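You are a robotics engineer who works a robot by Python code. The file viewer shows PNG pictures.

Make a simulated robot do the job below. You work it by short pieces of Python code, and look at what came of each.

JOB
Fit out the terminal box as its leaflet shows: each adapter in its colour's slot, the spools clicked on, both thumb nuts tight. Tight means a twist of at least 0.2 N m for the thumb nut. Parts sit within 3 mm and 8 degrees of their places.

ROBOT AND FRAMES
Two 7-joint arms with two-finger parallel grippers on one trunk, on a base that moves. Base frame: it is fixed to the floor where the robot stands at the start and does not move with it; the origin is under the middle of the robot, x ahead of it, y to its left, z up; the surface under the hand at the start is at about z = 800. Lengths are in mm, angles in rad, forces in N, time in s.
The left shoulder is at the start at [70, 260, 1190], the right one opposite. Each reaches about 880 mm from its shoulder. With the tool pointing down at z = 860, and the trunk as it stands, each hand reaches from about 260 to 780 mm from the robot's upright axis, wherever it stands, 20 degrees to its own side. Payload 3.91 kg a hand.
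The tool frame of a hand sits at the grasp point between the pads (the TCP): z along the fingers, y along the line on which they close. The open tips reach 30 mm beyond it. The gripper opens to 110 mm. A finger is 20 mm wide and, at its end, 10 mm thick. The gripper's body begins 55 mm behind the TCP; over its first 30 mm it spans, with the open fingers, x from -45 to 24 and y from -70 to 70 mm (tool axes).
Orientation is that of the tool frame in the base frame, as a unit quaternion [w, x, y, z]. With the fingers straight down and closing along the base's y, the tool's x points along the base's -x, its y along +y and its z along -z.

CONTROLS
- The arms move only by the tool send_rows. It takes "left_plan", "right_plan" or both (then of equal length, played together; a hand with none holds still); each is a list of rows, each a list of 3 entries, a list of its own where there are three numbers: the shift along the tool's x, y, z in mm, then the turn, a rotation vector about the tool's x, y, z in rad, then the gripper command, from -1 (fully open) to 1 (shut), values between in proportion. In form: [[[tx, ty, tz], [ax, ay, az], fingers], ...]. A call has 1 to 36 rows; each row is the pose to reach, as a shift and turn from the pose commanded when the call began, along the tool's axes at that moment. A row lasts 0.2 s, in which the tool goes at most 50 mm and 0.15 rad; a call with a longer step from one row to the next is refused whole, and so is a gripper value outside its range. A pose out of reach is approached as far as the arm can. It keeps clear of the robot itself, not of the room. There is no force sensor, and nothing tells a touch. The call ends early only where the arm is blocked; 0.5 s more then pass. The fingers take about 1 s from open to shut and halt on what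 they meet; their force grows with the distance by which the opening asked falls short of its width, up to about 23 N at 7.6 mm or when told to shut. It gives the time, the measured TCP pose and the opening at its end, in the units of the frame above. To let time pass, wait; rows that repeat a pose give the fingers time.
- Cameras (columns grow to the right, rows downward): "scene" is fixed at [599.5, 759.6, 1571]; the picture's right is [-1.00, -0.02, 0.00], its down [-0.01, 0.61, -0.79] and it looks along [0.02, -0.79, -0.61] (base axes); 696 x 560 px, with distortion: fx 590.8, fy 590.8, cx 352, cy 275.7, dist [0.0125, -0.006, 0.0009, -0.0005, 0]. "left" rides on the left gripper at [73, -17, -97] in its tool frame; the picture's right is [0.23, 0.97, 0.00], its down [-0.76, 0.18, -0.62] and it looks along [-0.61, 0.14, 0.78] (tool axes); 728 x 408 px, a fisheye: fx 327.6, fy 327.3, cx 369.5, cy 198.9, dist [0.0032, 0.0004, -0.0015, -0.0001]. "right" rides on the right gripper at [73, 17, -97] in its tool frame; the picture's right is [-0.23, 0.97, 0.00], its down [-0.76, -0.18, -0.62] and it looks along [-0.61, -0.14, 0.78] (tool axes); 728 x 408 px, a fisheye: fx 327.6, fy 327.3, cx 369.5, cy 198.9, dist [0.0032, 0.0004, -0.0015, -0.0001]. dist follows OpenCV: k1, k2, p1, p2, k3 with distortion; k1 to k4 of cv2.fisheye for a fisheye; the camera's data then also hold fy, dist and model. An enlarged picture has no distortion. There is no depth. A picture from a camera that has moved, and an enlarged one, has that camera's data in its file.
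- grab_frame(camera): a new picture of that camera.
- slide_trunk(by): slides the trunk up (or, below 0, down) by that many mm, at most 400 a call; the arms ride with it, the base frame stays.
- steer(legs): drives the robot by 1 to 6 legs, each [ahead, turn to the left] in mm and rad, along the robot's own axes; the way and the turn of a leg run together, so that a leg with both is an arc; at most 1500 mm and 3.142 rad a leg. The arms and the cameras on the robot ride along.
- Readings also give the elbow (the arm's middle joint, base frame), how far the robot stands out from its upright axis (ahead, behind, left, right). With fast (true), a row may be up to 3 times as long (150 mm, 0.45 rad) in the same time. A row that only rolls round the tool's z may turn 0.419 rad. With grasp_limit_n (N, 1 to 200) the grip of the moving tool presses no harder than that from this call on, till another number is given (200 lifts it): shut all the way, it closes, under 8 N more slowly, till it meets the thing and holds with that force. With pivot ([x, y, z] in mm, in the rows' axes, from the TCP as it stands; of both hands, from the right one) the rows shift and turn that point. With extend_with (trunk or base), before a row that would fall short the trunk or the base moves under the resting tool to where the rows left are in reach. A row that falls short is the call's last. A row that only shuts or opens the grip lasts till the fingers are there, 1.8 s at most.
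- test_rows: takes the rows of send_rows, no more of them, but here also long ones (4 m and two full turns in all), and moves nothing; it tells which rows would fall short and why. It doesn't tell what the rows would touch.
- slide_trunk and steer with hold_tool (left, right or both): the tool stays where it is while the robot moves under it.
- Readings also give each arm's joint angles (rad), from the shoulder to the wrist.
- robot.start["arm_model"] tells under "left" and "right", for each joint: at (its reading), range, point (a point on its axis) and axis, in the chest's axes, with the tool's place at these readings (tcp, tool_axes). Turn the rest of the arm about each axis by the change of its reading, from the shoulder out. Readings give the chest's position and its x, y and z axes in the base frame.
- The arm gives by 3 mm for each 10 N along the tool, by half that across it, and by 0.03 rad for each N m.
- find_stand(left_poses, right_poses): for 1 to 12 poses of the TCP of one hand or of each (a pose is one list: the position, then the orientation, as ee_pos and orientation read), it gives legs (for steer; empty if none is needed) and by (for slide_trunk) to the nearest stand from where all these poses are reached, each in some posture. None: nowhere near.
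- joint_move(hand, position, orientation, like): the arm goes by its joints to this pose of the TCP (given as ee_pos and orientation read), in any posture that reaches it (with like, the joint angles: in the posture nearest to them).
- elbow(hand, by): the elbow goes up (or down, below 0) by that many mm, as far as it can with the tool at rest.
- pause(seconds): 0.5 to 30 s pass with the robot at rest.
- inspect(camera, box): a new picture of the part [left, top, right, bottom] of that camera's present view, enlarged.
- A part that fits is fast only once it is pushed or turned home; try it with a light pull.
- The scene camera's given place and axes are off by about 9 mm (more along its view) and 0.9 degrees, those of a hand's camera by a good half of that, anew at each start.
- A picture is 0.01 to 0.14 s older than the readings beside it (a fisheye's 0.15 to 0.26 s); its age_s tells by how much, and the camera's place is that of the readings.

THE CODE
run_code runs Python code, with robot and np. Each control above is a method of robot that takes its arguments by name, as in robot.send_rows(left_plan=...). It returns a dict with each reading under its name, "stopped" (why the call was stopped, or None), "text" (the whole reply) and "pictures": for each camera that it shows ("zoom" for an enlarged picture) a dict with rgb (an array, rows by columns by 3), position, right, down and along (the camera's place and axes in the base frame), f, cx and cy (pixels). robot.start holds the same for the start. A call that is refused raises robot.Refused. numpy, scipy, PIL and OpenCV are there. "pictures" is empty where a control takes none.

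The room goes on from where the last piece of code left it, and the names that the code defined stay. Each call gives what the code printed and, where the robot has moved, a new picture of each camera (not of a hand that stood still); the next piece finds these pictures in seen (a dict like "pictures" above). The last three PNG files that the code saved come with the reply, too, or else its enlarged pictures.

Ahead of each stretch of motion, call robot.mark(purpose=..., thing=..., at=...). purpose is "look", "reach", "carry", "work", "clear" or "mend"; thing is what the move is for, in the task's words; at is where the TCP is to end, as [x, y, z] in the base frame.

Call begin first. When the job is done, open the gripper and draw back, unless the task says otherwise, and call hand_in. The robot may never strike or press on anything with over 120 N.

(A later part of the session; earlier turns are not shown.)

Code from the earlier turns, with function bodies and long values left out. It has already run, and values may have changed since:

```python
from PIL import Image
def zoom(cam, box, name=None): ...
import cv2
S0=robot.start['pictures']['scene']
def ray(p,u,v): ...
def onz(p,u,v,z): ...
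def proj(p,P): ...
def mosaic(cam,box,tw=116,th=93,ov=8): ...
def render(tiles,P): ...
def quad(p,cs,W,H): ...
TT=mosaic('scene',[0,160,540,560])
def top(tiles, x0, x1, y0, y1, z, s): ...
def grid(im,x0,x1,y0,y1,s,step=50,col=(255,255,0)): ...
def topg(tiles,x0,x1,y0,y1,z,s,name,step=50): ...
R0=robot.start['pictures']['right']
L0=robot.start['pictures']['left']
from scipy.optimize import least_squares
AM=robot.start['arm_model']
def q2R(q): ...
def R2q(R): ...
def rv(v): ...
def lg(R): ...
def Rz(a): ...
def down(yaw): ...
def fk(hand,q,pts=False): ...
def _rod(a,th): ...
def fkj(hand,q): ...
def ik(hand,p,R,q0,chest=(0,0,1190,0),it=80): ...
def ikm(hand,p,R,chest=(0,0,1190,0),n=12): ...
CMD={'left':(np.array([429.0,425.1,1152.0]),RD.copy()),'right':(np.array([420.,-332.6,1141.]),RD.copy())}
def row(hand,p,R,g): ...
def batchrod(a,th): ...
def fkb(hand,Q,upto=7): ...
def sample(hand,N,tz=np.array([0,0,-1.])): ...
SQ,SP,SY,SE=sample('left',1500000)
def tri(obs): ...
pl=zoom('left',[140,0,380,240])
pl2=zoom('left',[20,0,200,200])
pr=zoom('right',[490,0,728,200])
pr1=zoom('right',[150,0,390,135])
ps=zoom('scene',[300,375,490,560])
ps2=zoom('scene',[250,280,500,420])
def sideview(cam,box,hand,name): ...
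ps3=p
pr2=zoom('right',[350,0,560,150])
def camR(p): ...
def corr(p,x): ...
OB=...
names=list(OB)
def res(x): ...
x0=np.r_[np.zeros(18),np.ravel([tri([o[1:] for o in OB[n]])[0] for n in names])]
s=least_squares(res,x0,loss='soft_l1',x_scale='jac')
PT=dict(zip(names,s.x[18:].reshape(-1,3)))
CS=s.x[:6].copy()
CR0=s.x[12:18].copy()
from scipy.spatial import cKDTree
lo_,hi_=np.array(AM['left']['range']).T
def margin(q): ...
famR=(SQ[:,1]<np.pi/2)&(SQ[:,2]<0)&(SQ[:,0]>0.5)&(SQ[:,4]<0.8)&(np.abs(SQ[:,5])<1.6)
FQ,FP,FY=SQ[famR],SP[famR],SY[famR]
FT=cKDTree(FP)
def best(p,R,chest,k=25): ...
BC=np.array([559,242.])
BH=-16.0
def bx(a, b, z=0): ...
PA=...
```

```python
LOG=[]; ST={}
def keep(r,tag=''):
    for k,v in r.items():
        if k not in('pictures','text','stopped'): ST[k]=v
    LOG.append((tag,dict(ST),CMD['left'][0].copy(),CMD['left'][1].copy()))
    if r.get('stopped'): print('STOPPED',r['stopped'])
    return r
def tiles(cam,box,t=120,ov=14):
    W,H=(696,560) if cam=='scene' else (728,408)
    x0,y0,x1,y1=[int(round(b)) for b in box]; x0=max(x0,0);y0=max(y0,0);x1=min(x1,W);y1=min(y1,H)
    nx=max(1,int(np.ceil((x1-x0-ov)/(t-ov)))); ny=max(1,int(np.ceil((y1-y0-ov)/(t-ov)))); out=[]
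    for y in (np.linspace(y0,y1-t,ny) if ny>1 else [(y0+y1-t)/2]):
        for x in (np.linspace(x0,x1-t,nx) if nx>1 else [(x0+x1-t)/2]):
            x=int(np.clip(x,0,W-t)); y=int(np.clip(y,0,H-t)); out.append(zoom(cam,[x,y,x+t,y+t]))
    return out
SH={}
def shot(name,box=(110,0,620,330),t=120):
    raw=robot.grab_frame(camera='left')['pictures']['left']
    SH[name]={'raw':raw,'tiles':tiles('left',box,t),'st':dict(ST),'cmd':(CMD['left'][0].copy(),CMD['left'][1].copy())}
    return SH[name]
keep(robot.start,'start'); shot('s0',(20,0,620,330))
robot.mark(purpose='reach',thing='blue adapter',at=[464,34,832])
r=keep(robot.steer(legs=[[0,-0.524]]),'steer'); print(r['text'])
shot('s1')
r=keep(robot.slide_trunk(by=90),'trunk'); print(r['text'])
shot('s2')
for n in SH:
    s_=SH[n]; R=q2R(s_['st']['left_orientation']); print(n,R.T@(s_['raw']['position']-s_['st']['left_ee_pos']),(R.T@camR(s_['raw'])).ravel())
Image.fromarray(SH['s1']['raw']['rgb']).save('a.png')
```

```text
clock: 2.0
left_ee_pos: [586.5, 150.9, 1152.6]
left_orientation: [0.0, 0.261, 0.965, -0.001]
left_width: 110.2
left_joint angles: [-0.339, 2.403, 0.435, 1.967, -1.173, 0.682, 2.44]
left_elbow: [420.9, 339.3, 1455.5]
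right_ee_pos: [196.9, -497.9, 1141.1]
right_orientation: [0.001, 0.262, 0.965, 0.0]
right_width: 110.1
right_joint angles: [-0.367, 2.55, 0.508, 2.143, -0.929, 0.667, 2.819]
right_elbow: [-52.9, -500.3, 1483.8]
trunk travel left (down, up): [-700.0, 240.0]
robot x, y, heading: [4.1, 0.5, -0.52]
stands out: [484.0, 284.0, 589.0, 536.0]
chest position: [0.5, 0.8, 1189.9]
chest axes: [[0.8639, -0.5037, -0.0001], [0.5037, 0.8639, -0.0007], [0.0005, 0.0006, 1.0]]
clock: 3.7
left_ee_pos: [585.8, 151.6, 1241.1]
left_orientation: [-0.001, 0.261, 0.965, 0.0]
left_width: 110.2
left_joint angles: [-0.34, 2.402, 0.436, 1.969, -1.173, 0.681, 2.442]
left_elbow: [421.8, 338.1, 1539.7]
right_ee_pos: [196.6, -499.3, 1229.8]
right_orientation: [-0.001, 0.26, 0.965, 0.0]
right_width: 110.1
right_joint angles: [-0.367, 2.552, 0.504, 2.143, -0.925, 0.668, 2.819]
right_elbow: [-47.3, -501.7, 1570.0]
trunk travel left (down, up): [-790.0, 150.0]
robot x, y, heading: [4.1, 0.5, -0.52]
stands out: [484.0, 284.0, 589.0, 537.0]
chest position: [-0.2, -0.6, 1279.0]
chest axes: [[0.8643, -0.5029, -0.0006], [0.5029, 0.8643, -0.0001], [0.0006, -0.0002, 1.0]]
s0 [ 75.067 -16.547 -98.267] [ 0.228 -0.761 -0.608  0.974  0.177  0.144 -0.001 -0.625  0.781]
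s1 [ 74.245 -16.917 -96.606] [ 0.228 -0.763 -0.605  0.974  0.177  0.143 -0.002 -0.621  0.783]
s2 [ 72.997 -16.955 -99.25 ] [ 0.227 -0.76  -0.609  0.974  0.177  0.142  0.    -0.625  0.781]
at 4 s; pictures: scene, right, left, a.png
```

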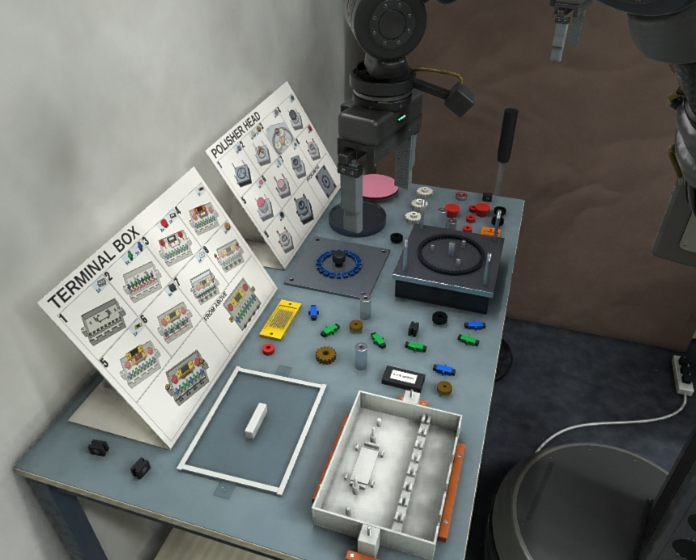

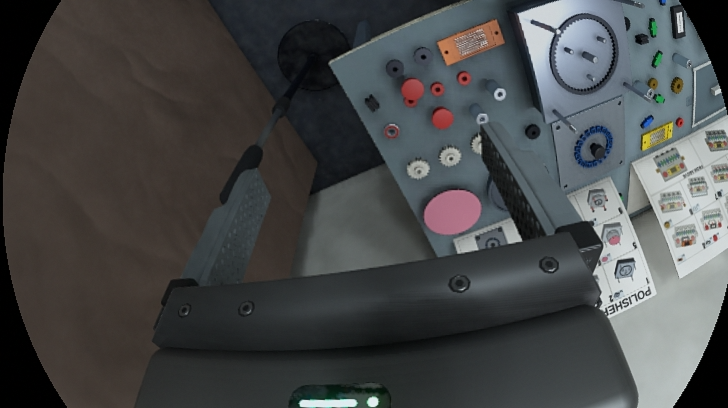

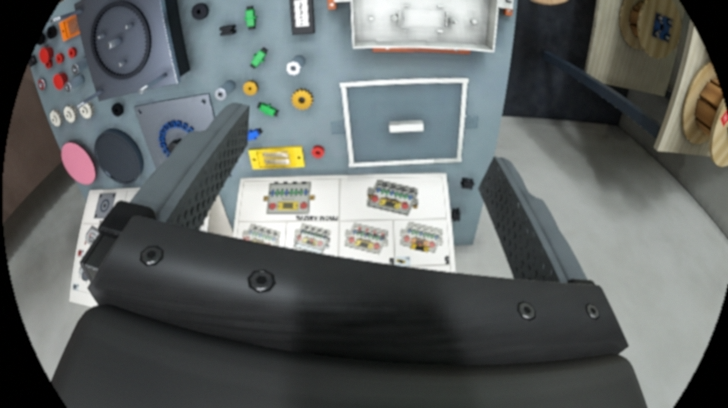

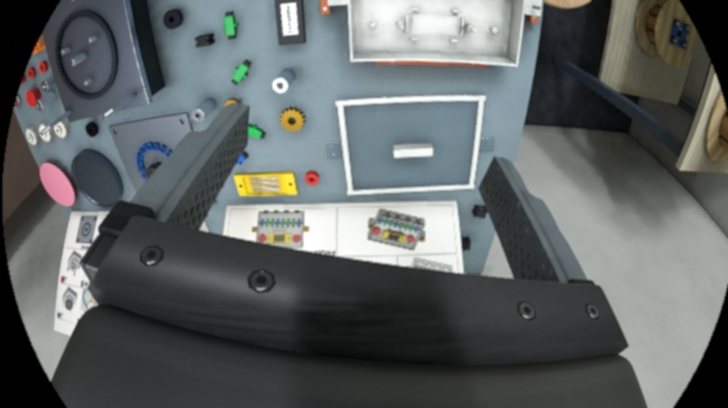

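```python
R2=robot.grab_frame(camera='right')['pictures']['right']
RT2=tiles('right',(340,0,728,300),120)
for P in [(850,-250,800),(900,-260,800)]:
    print(proj(SH['s2']['raw'],P),proj(SH['s1']['raw'],P),proj(R2,P))
p=zoom('right',[590,160,680,250],'a.png')
p=zoom('left',[170,180,260,270],'b.png')
topg([corr(t,CR0) for t in RT2],230,560,-640,-280,812,3.5,'c.png')
```

```text
[234.575 203.901] [221.41 232.74] [622.608 186.167]
[241.961 220.519] [230.311 249.594] [622.923 199.689]
at 4 s; pictures: a.png, b.png, c.png
```

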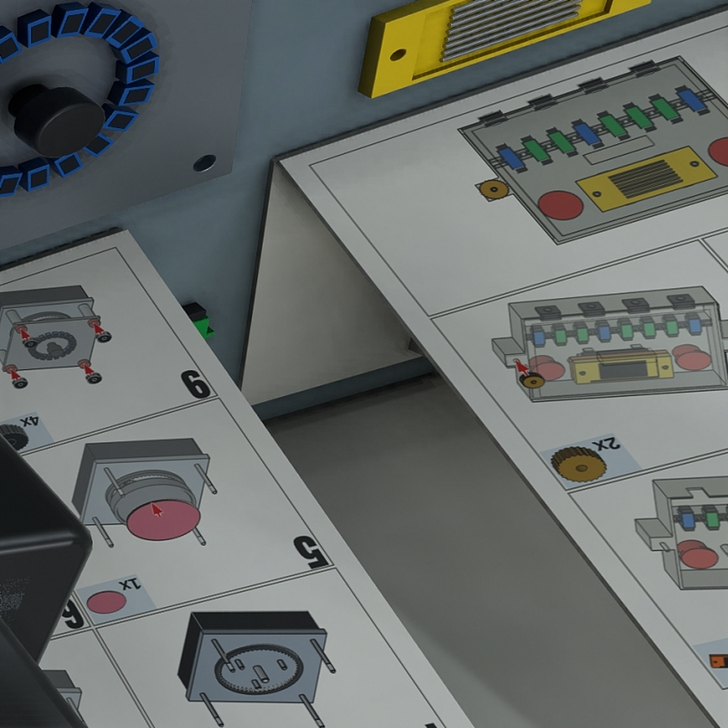

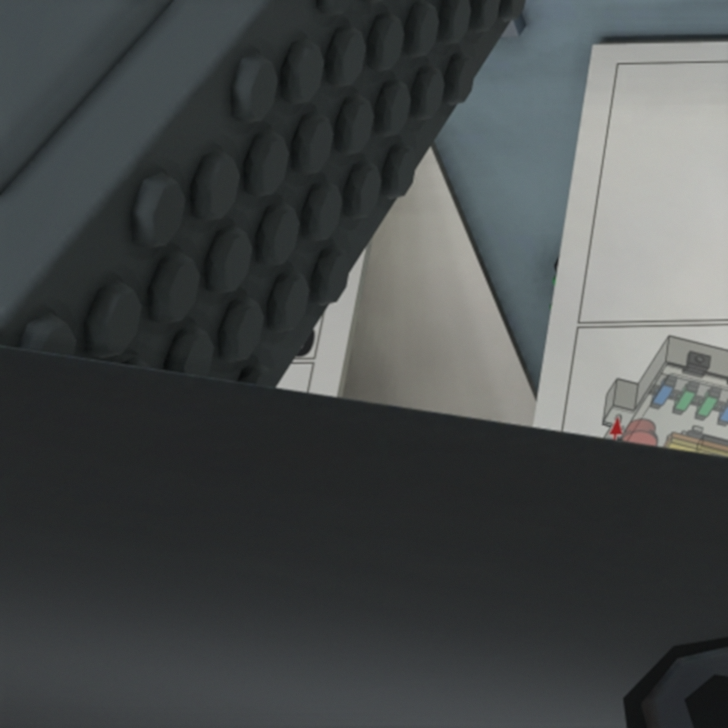

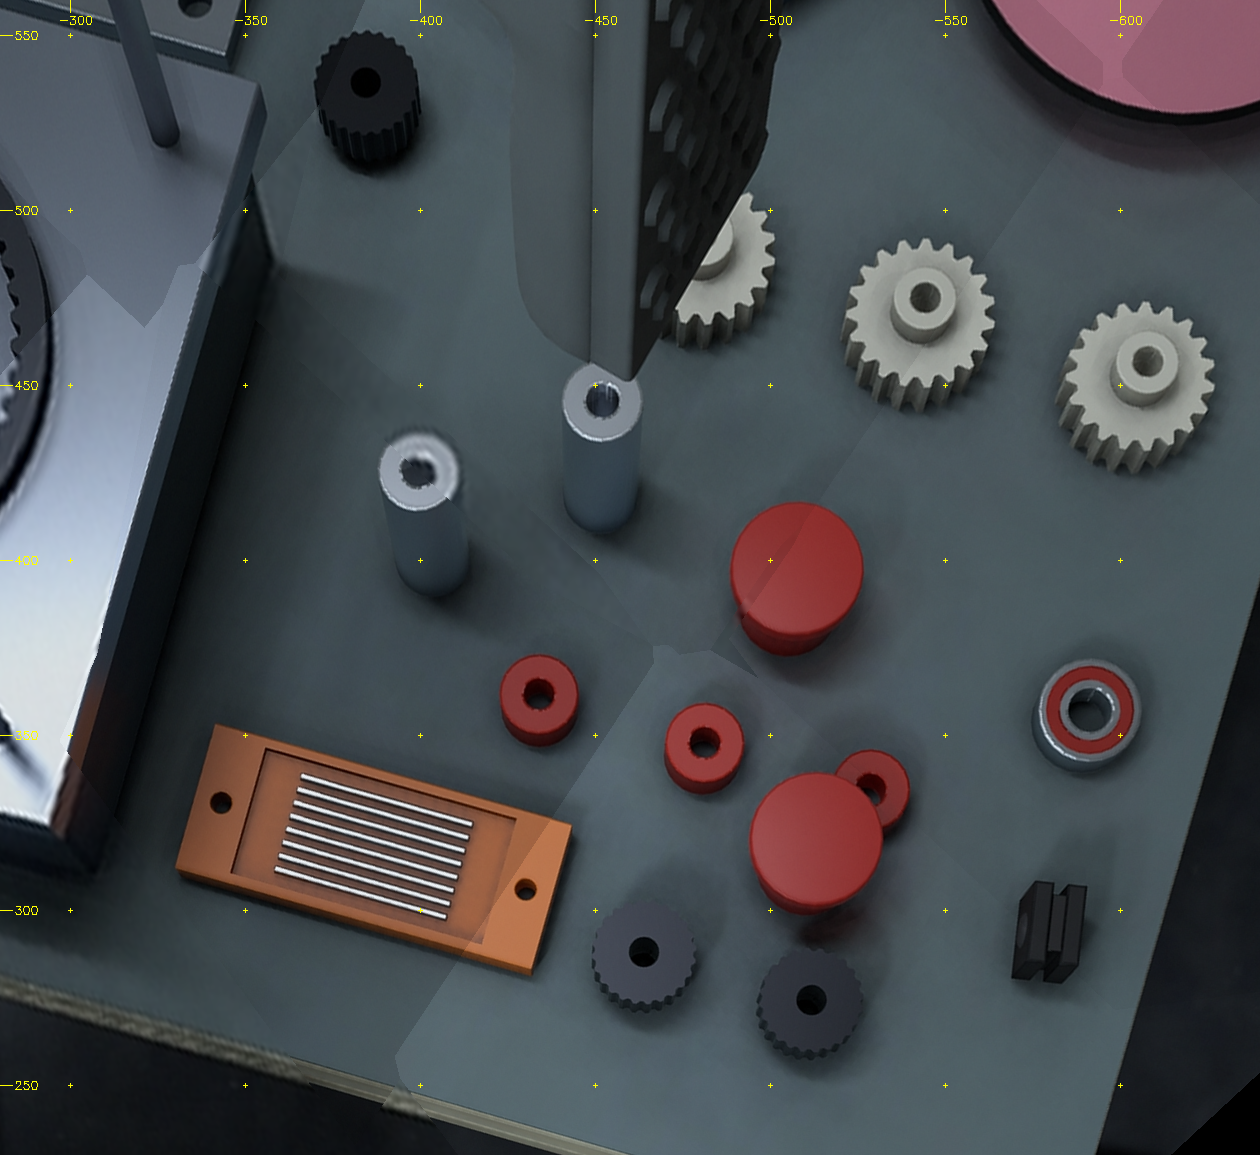

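```python
pg=zoom('right',[590,160,680,250]); pgl=zoom('left',[170,180,260,270])
print('gap adapter',onz(corr(pg,CR0),193,305,809),onz(corr(pg,CR0),213,331,809),onz(pgl,556,265,809))
print('leaflet1 foot',onz(corr(pg,CR0),274,160,801),'base back',onz(corr(pg,CR0),241,405,801),'leaflet2 foot',onz(corr(pg,CR0),124,230,801))
CH=(0,0,1280,-30.2)
m,qA=best((470,50,1020),down(-106),CH,60); print(m,qA)
for n,p,y in PA: print(n,best((*p,840),down(y),CH,60))
q0=np.array(ST['left_joint angles'])
for t in np.linspace(0,1,9):
    p,R,J,P=fkj('left',q0+(qA-q0)*t); C=Rz(CH[3]); print(round(t,2),C@p+[0,0,1280],(C@R)[:,2],C@P[3]+[0,0,1280])
```

```text
gap adapter [ 856.837 -252.298  809.   ] [ 885.214 -248.54   809.   ] [ 867.731 -254.801  809.   ]
leaflet1 foot [ 790.744 -196.424  801.   ] base back [ 972.603 -246.563  801.   ] leaflet2 foot [ 785.884 -264.056  801.   ]
0.12393836297978789 [ 2.052  0.68  -2.28   2.389 -1.04  -0.014  1.82 ]
B1 (np.float64(0.41119161188637876), array([ 1.428,  0.654, -2.109,  2.069, -1.055, -0.386,  1.591]))
G1 (np.float64(0.4317290828209246), array([ 1.487,  0.529, -2.134,  1.833, -0.997, -0.218,  1.578]))
G2 (np.float64(0.4140036396053548), array([ 1.453,  0.363, -2.149,  2.05 , -1.052, -0.372,  1.798]))
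B2 (np.float64(0.4148456146274875), array([ 1.461,  0.231, -2.146,  1.992, -1.051, -0.333,  2.23 ]))
G3 (np.float64(0.4638342748374553), array([ 1.482,  0.51 , -2.096,  1.571, -1.002, -0.077,  0.504]))
G4 (np.float64(0.4364541579526917), array([ 1.446,  0.385, -2.072,  1.068, -1.03 ,  0.148,  1.944]))
B3 (np.float64(0.4480527428467631), array([ 0.88 ,  0.073,  0.049,  0.681, -0.832, -1.559, -1.835]))
s1 (np.float64(0.536449505920788), array([ 1.278,  1.454, -1.942,  1.816, -0.93 , -0.183,  0.555]))
s8 (np.float64(0.44666450232653343), array([ 1.399,  1.073, -2.085,  2.067, -1.001, -0.374,  1.153]))
0.0 [ 584.495  151.41  1241.85 ] [-0.001 -0.    -1.   ] [ 420.66   340.003 1542.636]
0.12 [ 581.435  245.73  1212.846] [ 0.028 -0.128 -0.991] [ 380.203  435.043 1499.769]
0.25 [ 560.816  277.803 1146.867] [-0.001 -0.283 -0.959] [ 362.081  496.758 1423.925]
0.38 [ 536.979  244.379 1076.481] [-0.078 -0.425 -0.902] [ 374.687  516.883 1338.863]
0.5 [ 510.057  169.669 1028.311] [-0.186 -0.504 -0.843] [ 415.241  496.106 1270.767]
0.62 [ 477.702   90.571 1007.214] [-0.288 -0.486 -0.825] [ 470.846  443.411 1240.206]
0.75 [ 448.153   37.855 1001.614] [-0.321 -0.374 -0.87 ] [ 522.88   372.981 1256.515]
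0.88 [ 440.564   25.064 1002.834] [-0.229 -0.198 -0.953] [ 552.697  300.022 1316.254]
1.0 [ 469.999   50.001 1019.999] [ 0. -0. -1.] [ 546.45   237.024 1405.464]
at 4 s; pictures: 148_zoom.png, 149_zoom.png
```

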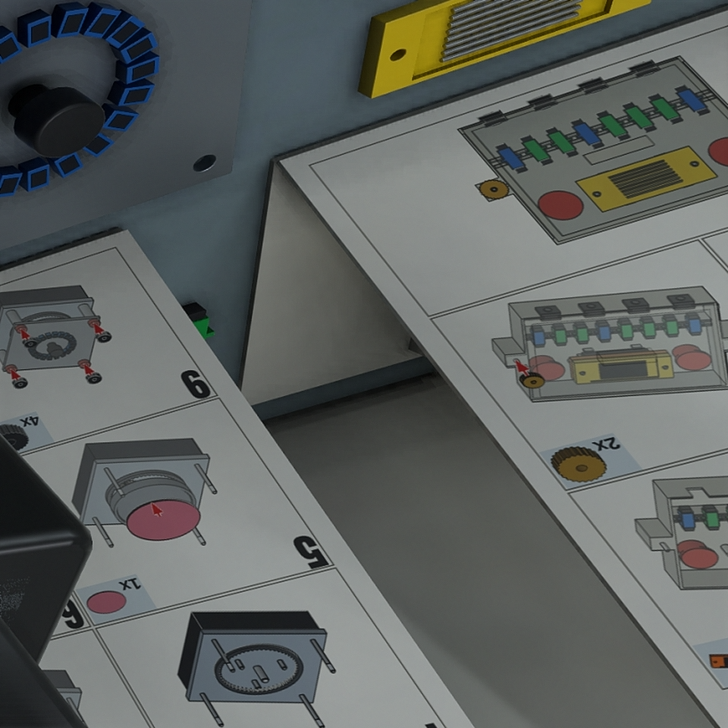

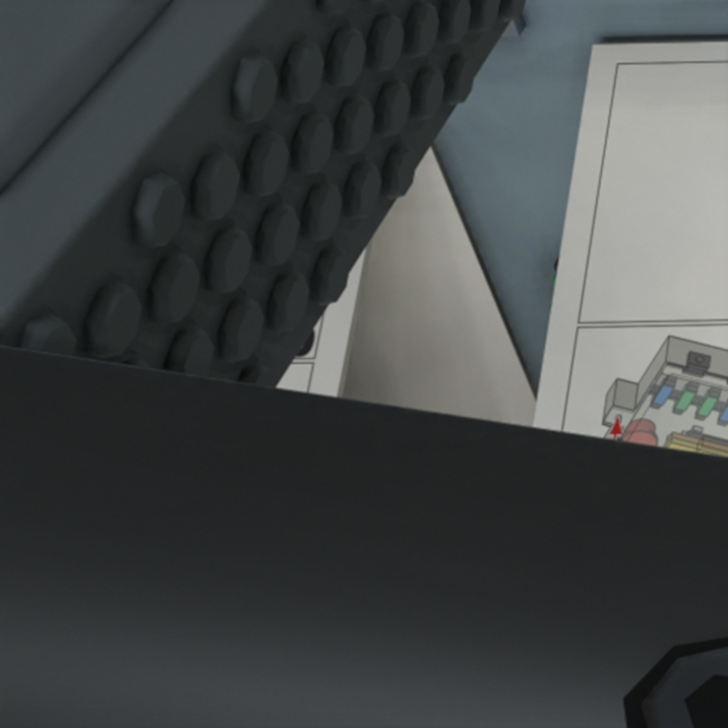

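```python
P1=np.array([490,110,985.]); m,qA=best(P1,down(-106),CH,60); print(m,qA)
qA,e=ik('left',P1,down(-106),np.array([1.8,0.85,-2.1,2.25,-1.05,-0.15,1.5]),CH); print(qA,e)
robot.mark(purpose='reach',thing='blue adapter',at=[464,34,832])
CMD['left']=(P1,down(-106))
r=keep(robot.joint_move(hand='left',position=list(P1),orientation=R2q(down(-106)),like=[float(a) for a in qA]),'jm'); print(r['text'])
shot('a0',(110,0,620,300));
```

```text
0.14973225218879893 [ 1.969  0.896 -2.306  2.364 -1.103 -0.111  1.597]
[ 1.885  0.937 -2.168  2.365 -1.199 -0.107  1.601] 0.027892072454432416
clock: 8.3
left_ee_pos: [488.7, 110.2, 984.7]
left_orientation: [0.0, 0.799, 0.601, 0.0]
left_width: 110.2
left_joint angles: [1.827, 0.956, -2.086, 2.367, -1.253, -0.11, 1.602]
left_elbow: [543.1, 323.5, 1329.9]
right_ee_pos: [195.6, -499.5, 1230.1]
right_orientation: [0.0, 0.26, 0.965, -0.001]
right_width: 110.1
right_joint angles: [-0.37, 2.548, 0.508, 2.145, -0.929, 0.663, 2.819]
right_elbow: [-49.5, -503.8, 1572.2]
trunk travel left (down, up): [-790.0, 150.0]
robot x, y, heading: [4.1, 0.5, -0.52]
stands out: [472.0, 284.0, 629.0, 538.0]
chest position: [0.1, 0.8, 1281.8]
chest axes: [[0.8644, -0.5029, -0.0002], [0.5029, 0.8644, 0.0002], [0.0001, -0.0002, 1.0]]
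at 8 s; pictures: scene, left, 164_zoom.png, 165_zoom.png, 166_zoom.png
```

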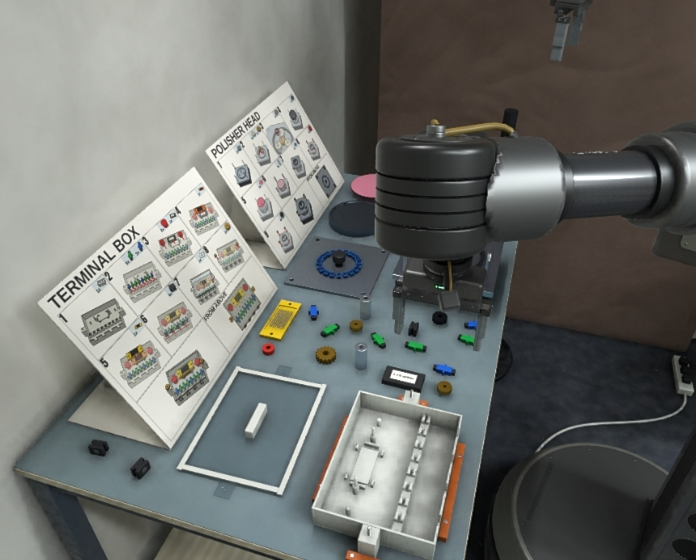

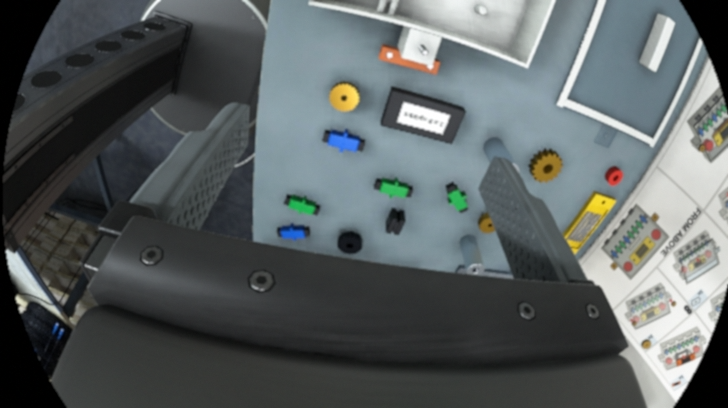

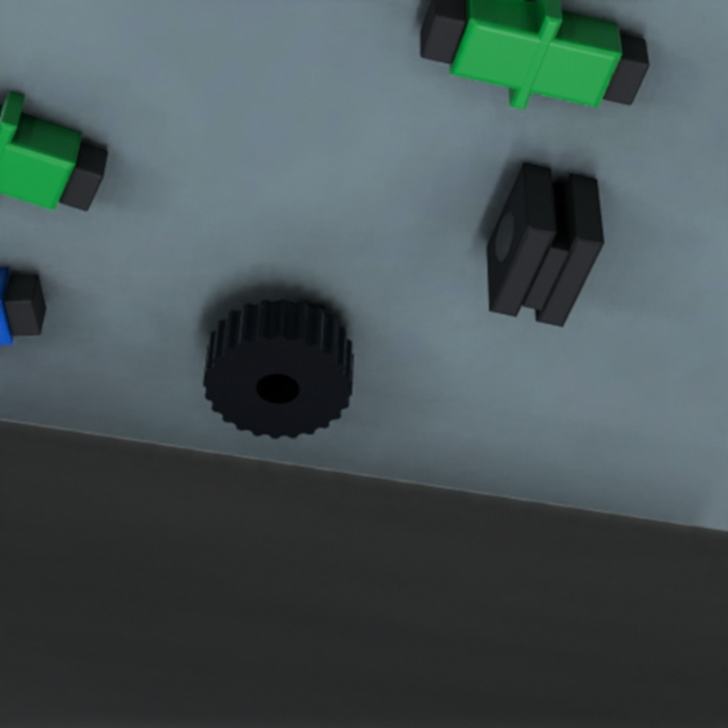

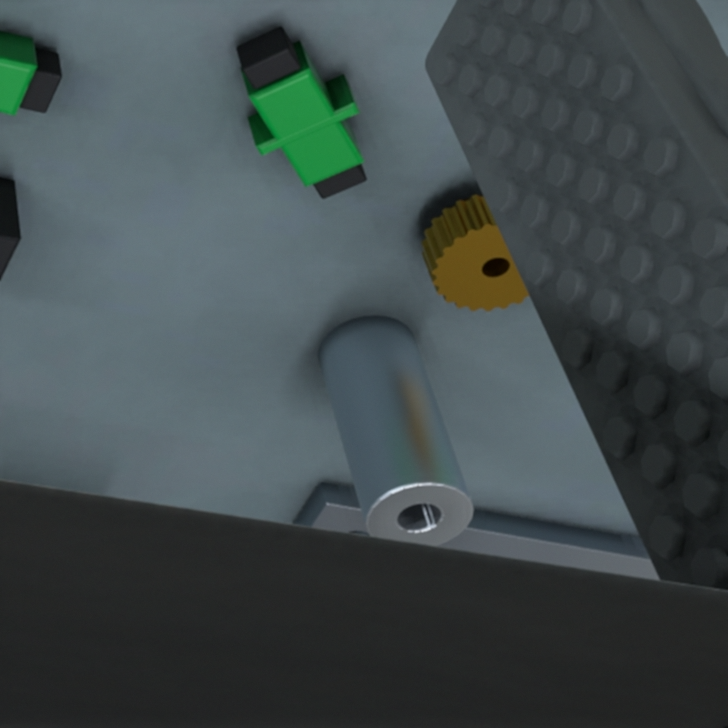

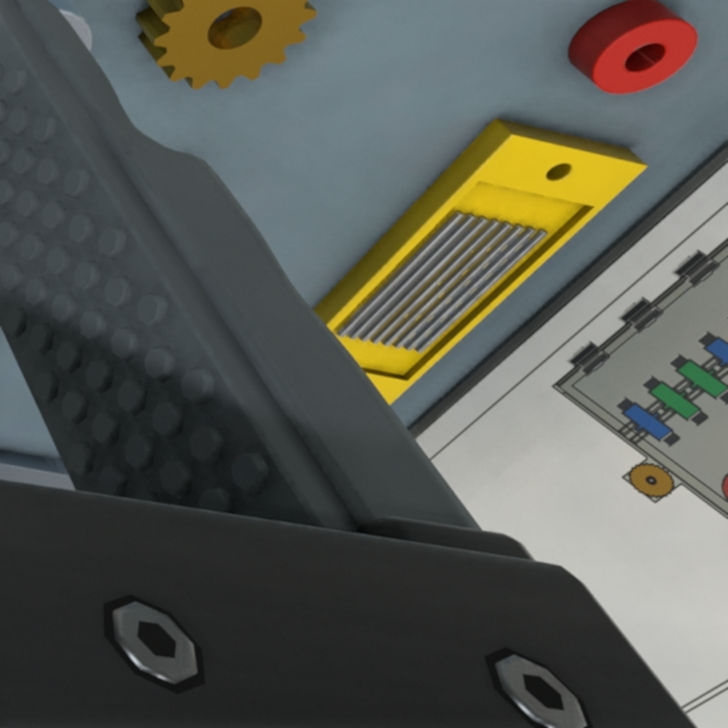

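```python
def withpose(ts,p,R):
    out=[]
    for t in ts:
        q=dict(t); q['position']=p; q['right'],q['down'],q['along']=R.T; out.append(q)
    return out
M0R=camR({'right':np.array([0.2268,0.9740,0.0]),'down':np.array([-0.7610,0.1772,-0.6241]),'along':np.array([-0.6079,0.1415,0.7813])}); M0t=np.array([73.3,-17.0,-97.3])
MR,Mt=M0R.copy(),M0t.copy()
def plane(ts,o,ex,ey,a0,a1,b0,b1,s):
    # picture: right = ex, down = ey
    A,B=np.meshgrid(np.arange(a0,a1,1/s),np.arange(b0,b1,1/s))
    return render(ts,np.array(o,float)+A[...,None]*np.array(ex)+B[...,None]*np.array(ey))
def ticks(im,a0,a1,b0,b1,s,step=10,col=(255,255,0)):
    im=im.copy()
    for a in np.arange(np.ceil(a0/step)*step,a1,step):
        u=int(round((a-a0)*s)); cv2.putText(im,'%g'%a,(u-8,12),0,0.4,col,1)
        for b in np.arange(np.ceil(b0/step)*step,b1,step):
            v=int(round((b-b0)*s)); cv2.drawMarker(im,(u,v),col,cv2.MARKER_CROSS,5,1)
    for b in np.arange(np.ceil(b0/step)*step,b1,step): cv2.putText(im,'%g'%b,(1,int((b-b0)*s)+4),0,0.4,col,1)
    return im
def boost(im,g=0.6):
    x=im.astype(float)/255; m=np.percentile(x[x.sum(2)>0],99.5); return (np.clip(x/m,0,1)**g*255).astype(np.uint8)
FT110=tiles('left',(170,90,270,230),70)+tiles('left',(470,145,580,290),70)
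def fingers(ts,w,name):
    T=withpose(ts,Mt,MR); ims=[]
    for sg in(-1,1):
        ims.append(ticks(boost(plane(T,[0,sg*w/2,0],[1,0,0],[0,0,1],-22,22,-25,42,14)),-22,22,-25,42,14,5))
    Image.fromarray(np.hstack(ims)).save(name)
fingers(FT110,110.2,'a.png')
```

```text
at 8 s; pictures: a.png
```

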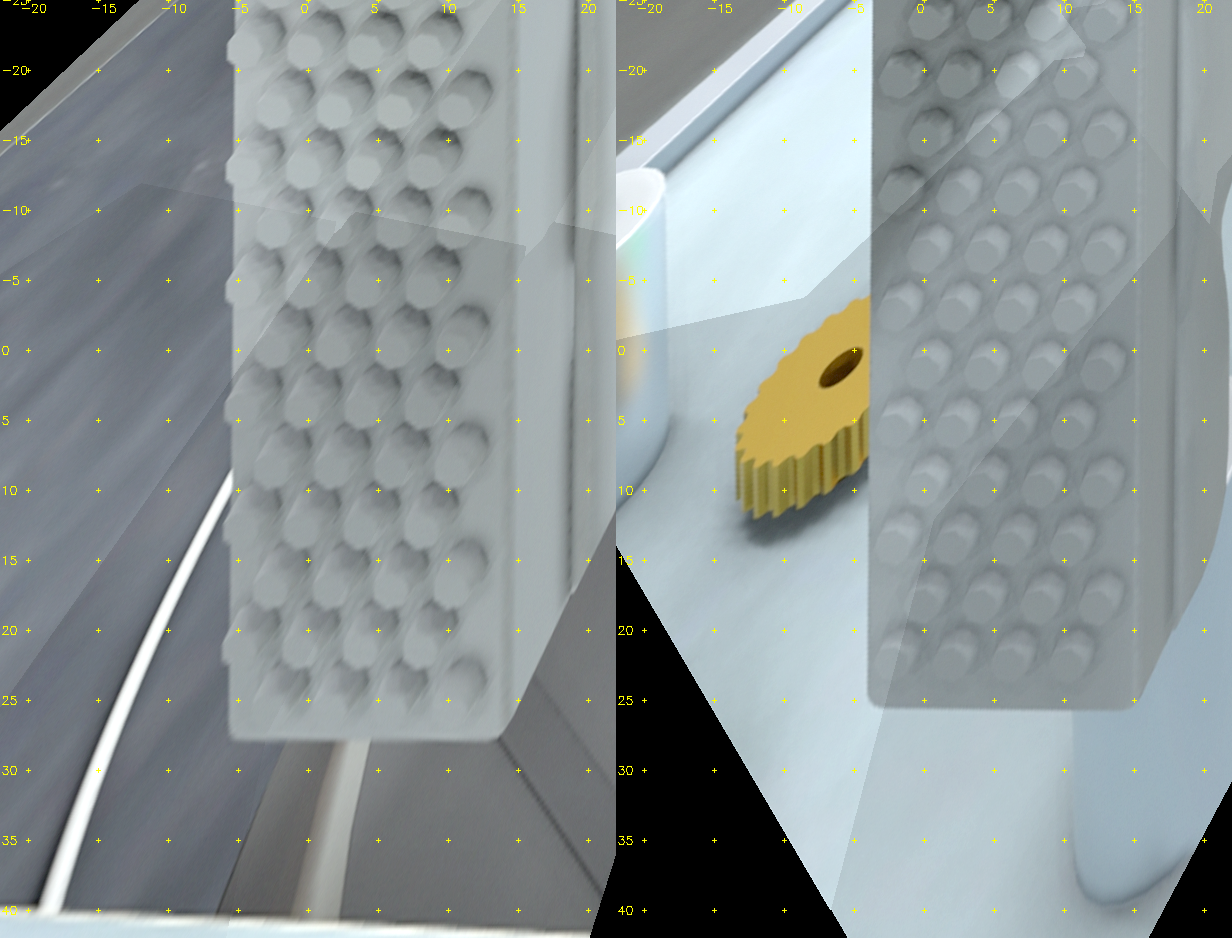

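```python
from scipy import ndimage as ndi
def toolpose(s):
    # fuse the two noisy readings of the tool pose
    R1=q2R(s['st']['left_orientation']); p1=np.array(s['st']['left_ee_pos'])
    R2=camR(s['raw'])@M0R.T; R=R1@rv(0.5*lg(R1.T@R2)); p2=s['raw']['position']-R@M0t
    return (p1+p2)/2,R
for s_ in SH.values(): s_['p'],s_['R']=toolpose(s_); s_['p0'],s_['R0']=s_['p'].copy(),s_['R'].copy()
def W(n):
    s=SH[n]; return withpose(s['tiles'],s['p']+s['R']@Mt,s['R']@MR)
def besttile(ts,P):
    b=None;bm=-1e9
    for t in ts:
        if (np.array(P)-t['position'])@t['along']<=0: continue
        u,v=proj(t,P); h,w=t['rgb'].shape[:2]; m=min(u,v,w-u,h-v)/t['f']
        if m>bm: bm=m;b=t
    return b,bm
def circ(ts,P,r,search=3,s=12,sign=0,arc=None,ex=(0,-1,0),ey=(-1,0,0),fitr=True):
    t,m=besttile(ts,P)
    if m<0.005: return None
    h=r+search+2; im=plane([t],P,ex,ey,-h,h,-h,h,s).astype(np.float32)
    valid=ndi.minimum_filter(im.sum(2)>0,9)
    g=np.sqrt(im+8); g=cv2.GaussianBlur(g,(0,0),1.5)
    gx=cv2.Sobel(g,cv2.CV_32F,1,0)*valid[...,None]; gy=cv2.Sobel(g,cv2.CV_32F,0,1)*valid[...,None]
    th=np.linspace(0,2*np.pi,72,endpoint=False) if arc is None else np.radians(np.linspace(arc[0],arc[1],60))
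    c,sn=np.cos(th),np.sin(th)
    def score(cx,cy,rr):
        U=((cx[...,None]+rr*c+h)*s).astype(np.float32).reshape(-1,len(th)); V=((cy[...,None]+rr*sn+h)*s).astype(np.float32).reshape(-1,len(th))
        d=cv2.remap(gx,U,V,cv2.INTER_LINEAR)*c[:,None]+cv2.remap(gy,U,V,cv2.INTER_LINEAR)*sn[:,None]
        d=np.linalg.norm(d,axis=2) if sign==0 else np.maximum(sign*d.sum(2),0)
        return np.sqrt(d).mean(1).reshape(cx.shape)
    a=np.arange(-search,search+.01,.15); X,Y=np.meshgrid(a,a); sc=score(X,Y,r); i=np.unravel_index(sc.argmax(),sc.shape); cx,cy=X[i],Y[i]
    a=np.arange(-.4,.41,.04); X,Y=np.meshgrid(a+cx,a+cy); bb=(-1,)
    for rr in (np.arange(r-.4,r+.41,.05) if fitr else [r]):
        sc=score(X,Y,rr); i=np.unravel_index(sc.argmax(),sc.shape)
        if sc[i]>bb[0]: bb=(sc[i],X[i],Y[i],rr)
    vis=boost(im.astype(np.uint8),.7).copy()
    for k in range(0,len(th),3): cv2.circle(vis,(int((bb[1]+bb[3]*c[k]+h)*s),int((bb[2]+bb[3]*sn[k]+h)*s)),1,(255,0,255),-1)
    return {'P':np.array(P)+bb[1]*np.array(ex)+bb[2]*np.array(ey),'r':bb[3],'sc':bb[0],'vis':vis,'t':t}
def sheet(ims,labels,name,n=8,sz=170):
    rows=[]
    ims=[cv2.resize(i,(sz,sz)) for i in ims]
    for i,l in zip(ims,labels): cv2.putText(i,l,(2,12),0,.42,(255,255,0),1)
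    while len(ims)%n: ims.append(np.zeros((sz,sz,3),np.uint8))
    Image.fromarray(np.vstack([np.hstack(ims[i:i+n]) for i in range(0,len(ims),n)])).save(name)
Mt=M0t+np.array([-5,0,3.])
topg(W('a0'),350,820,-180,200,810,3,'a.png')
topg(W('s1'),450,900,-180,400,810,2.4,'b.png')
topg(W('s0'),350,820,-180,400,810,2.4,'c.png')
```

```text
at 8 s; pictures: a.png, b.png, c.png
```

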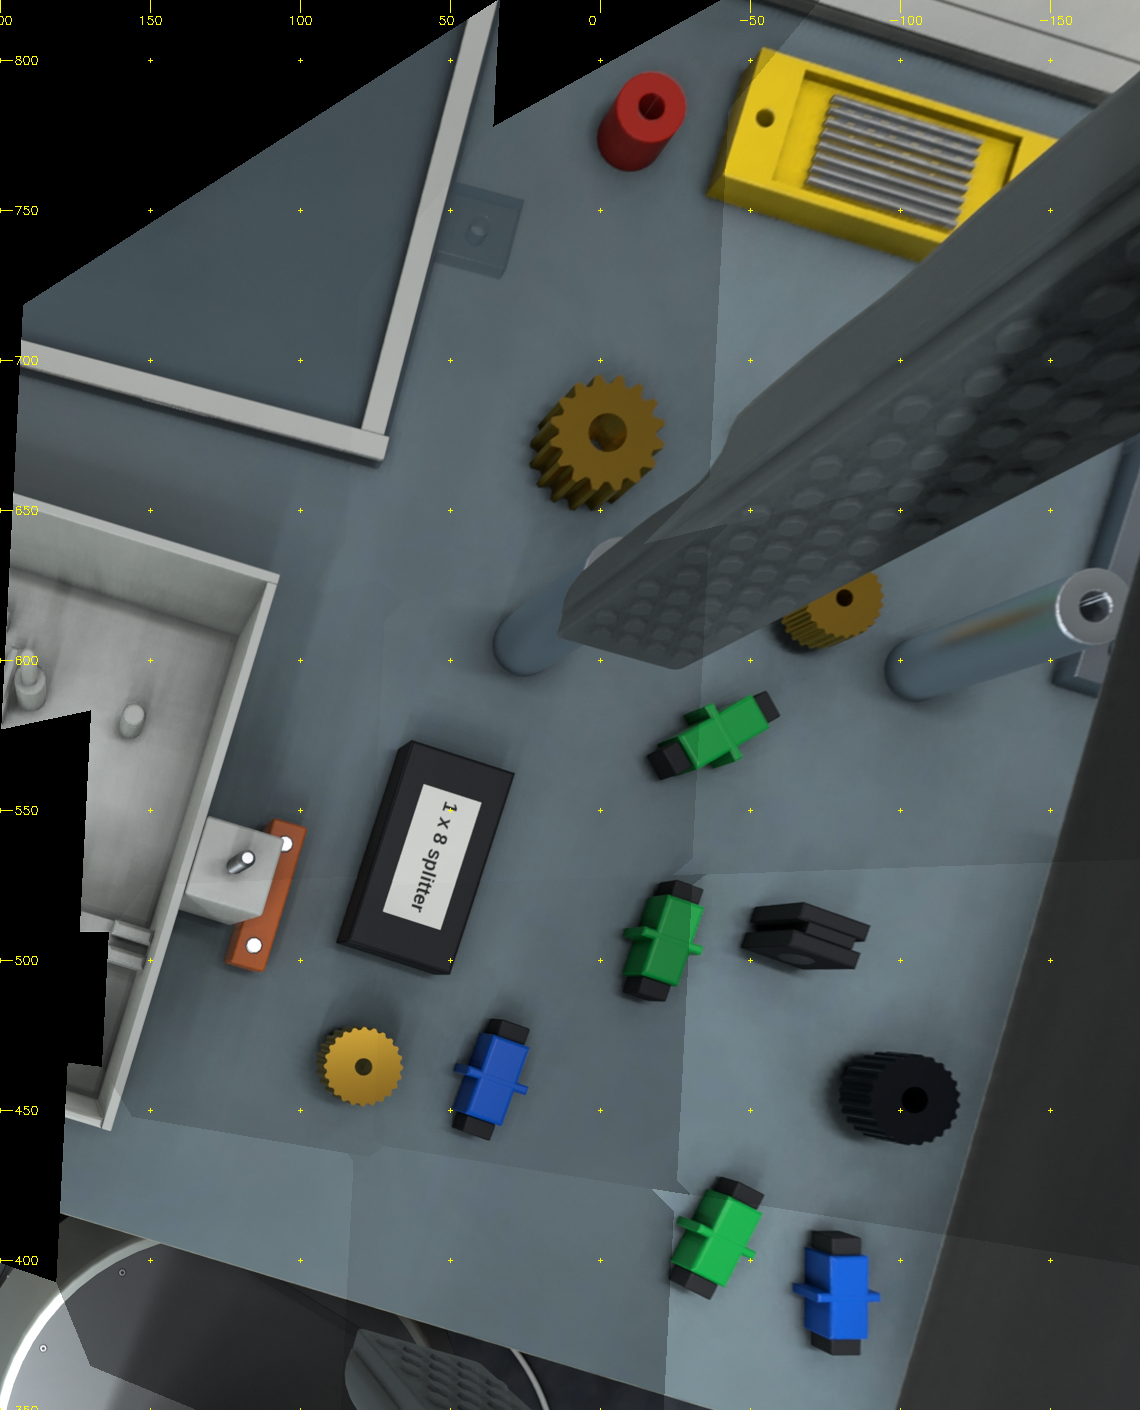

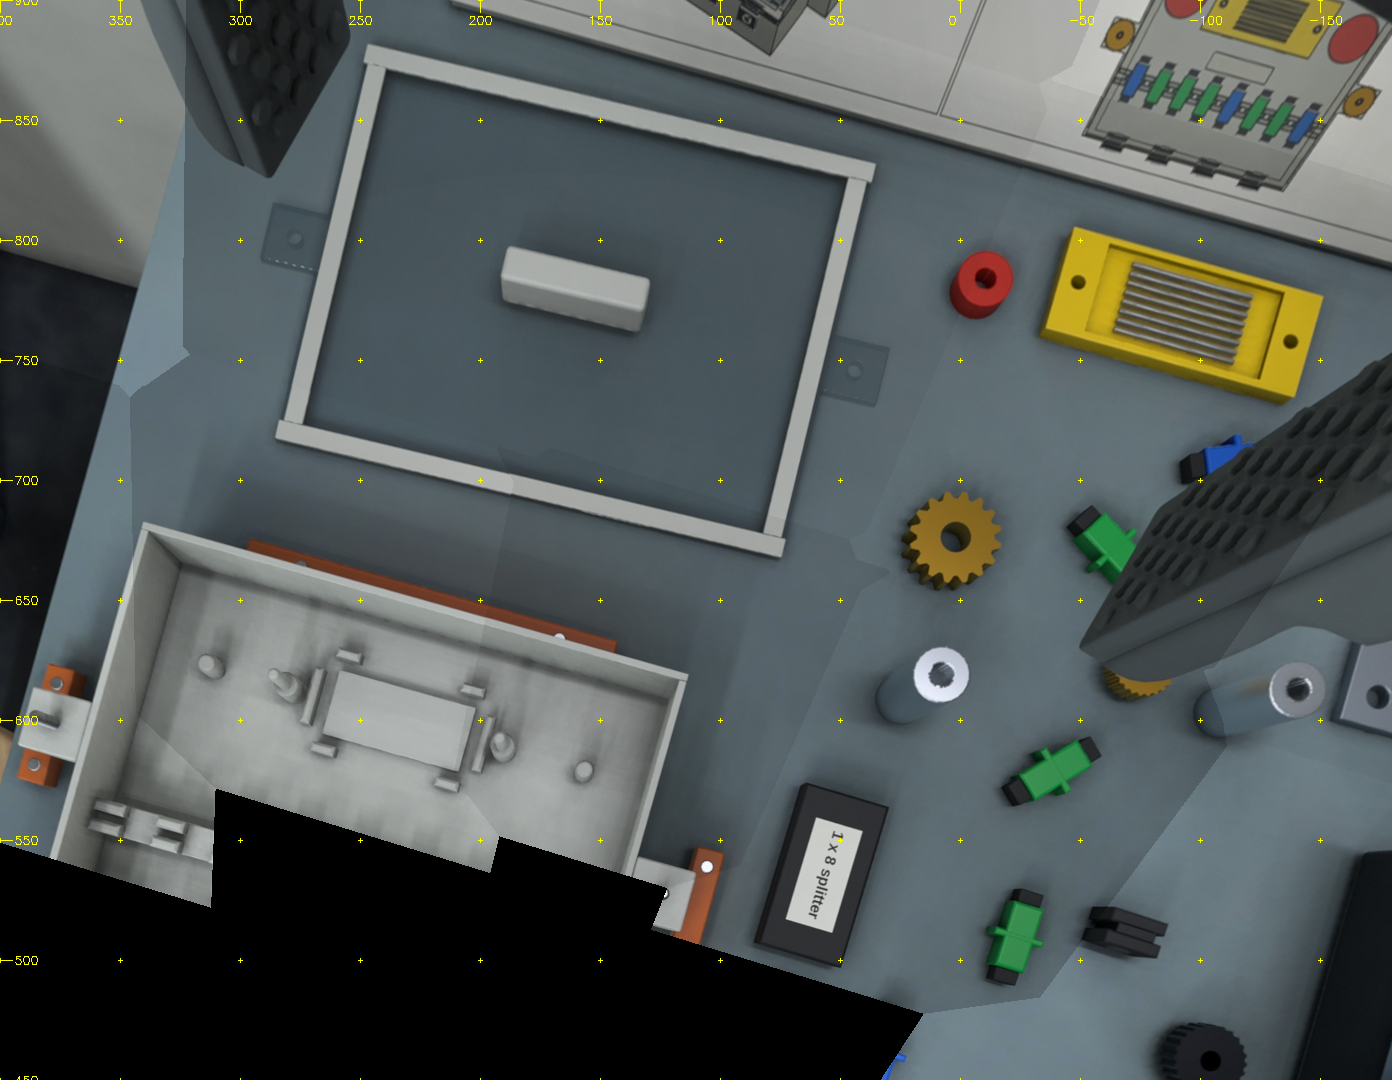

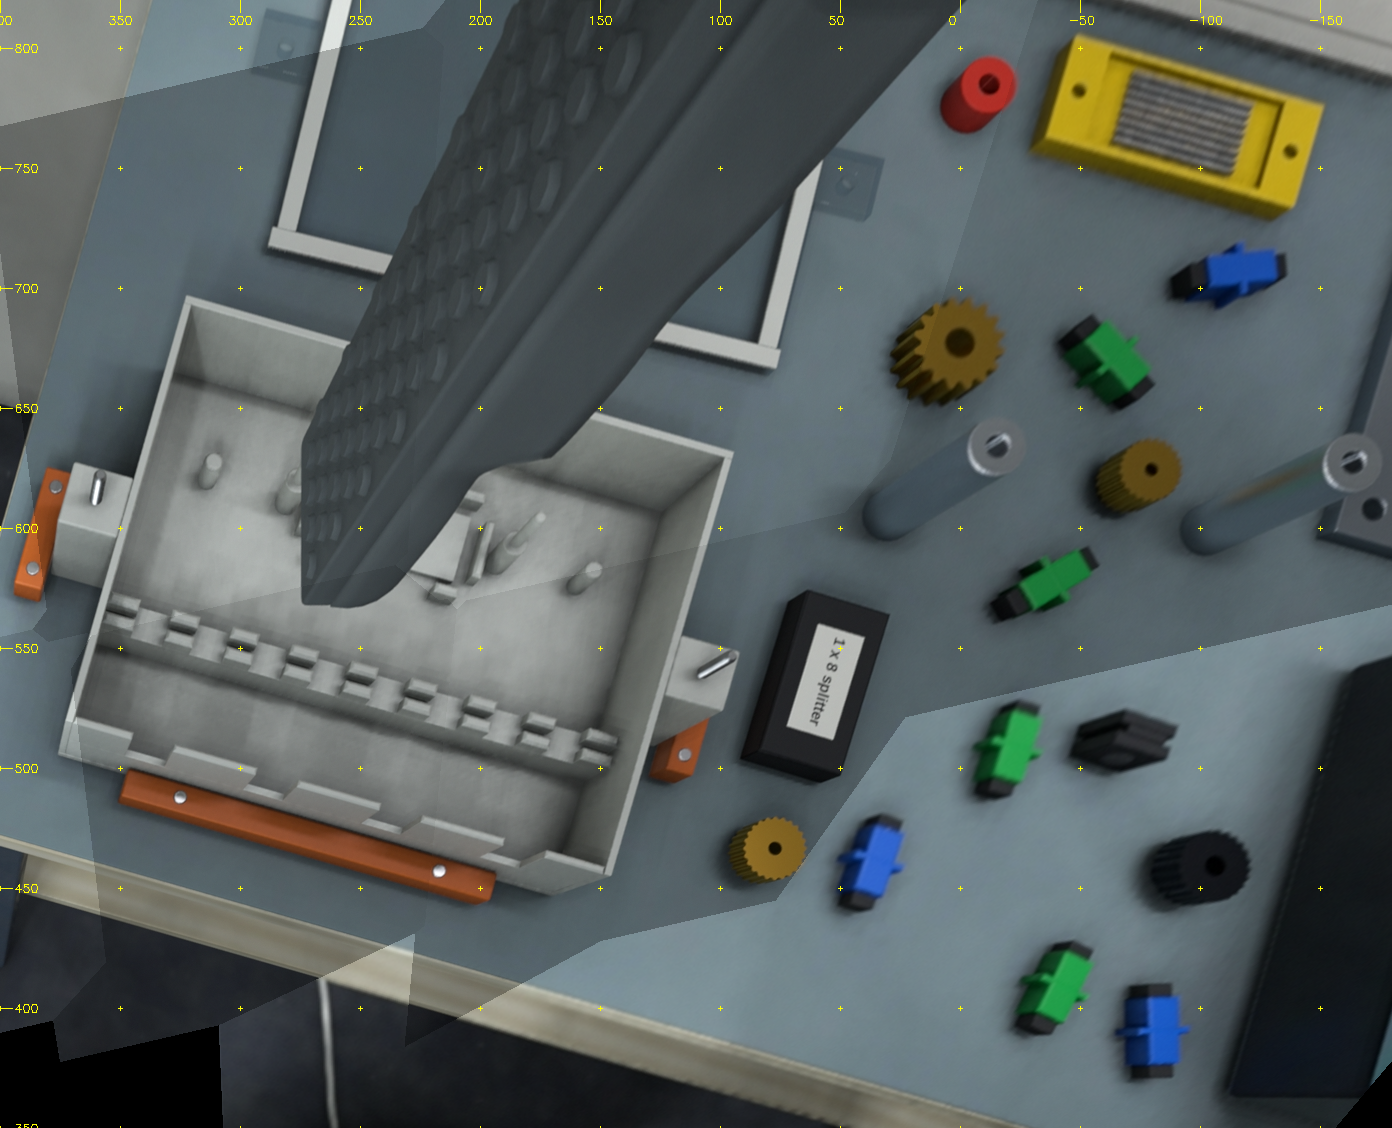

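```python
LM={'nut1':[(465,78,812),3.0,1],'nut2':[(622,-78,812),3.0,1],'gear':[(676,0,810),6.2,1],'red':[(784,-12,813),4.3,1],'bnut':[(456,-104,813),4.2,1],
'yh1':[(782,-51,809),3.0,1],'yh2':[(758,-138,809),3.0,1],'scrR1':[(505,115,810),2.5,-1],'scrR2':[(539,105,810),2.5,-1],
'scrF1':[(457,217,810),2.5,-1],'scrF2':[(488,325,810),2.5,-1],'scrL1':[(615,377,810),2.5,-1],'scrL2':[(582,386,810),2.5,-1],
'sp1':[(609,20,846),11.0,-1],'sp2':[(602,-114,846),11.0,-1],'studR':[(527,127,856),2.2,0]}
VIS={'s0':['nut1','nut2','gear','red','bnut','yh1','yh2','scrR1','scrF1','scrF2','scrL1','scrL2','sp1','sp2'],
's1':['gear','red','bnut','yh1','yh2','scrR2','scrL1','scrL2','sp1','sp2'],
's2':['gear','red','bnut','yh1','yh2','nut2','scrR2','scrL1','scrL2','sp1','sp2'],
'a0':['nut1','nut2','gear','red','bnut','yh1','scrR1','scrR2','sp2'],
'scene':['nut1','nut2','gear','red','bnut','yh1','yh2','scrR1','scrF1','scrF2','sp1','sp2']}
SCp=corr(S0,CS); SCt,SCR=SCp['position'],camR(SCp)
def WW(n): return withpose(TT,SCt,SCR) if n=='scene' else W(n)
OBS={}
def detect(n,ks,search=4):
    ims=[];lb=[]; T=WW(n)
    for k in ks:
        P,r,sg=LM[k]; c=circ(T,P,r,search,sign=sg)
        if c is None: continue
        d=camR(c['t']).T@(c['P']-c['t']['position']); OBS[(n,k)]=d/np.linalg.norm(d)
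        ims.append(c['vis']); lb.append(f"{n} {k} {c['r']:.2f}")
    return ims,lb
I=[];Lb=[]
for n in VIS:
    a,b=detect(n,VIS[n],5); I+=a;Lb+=b
sheet(I,Lb,'a.png',10,150)
```

```text
at 8 s; pictures: a.png
```

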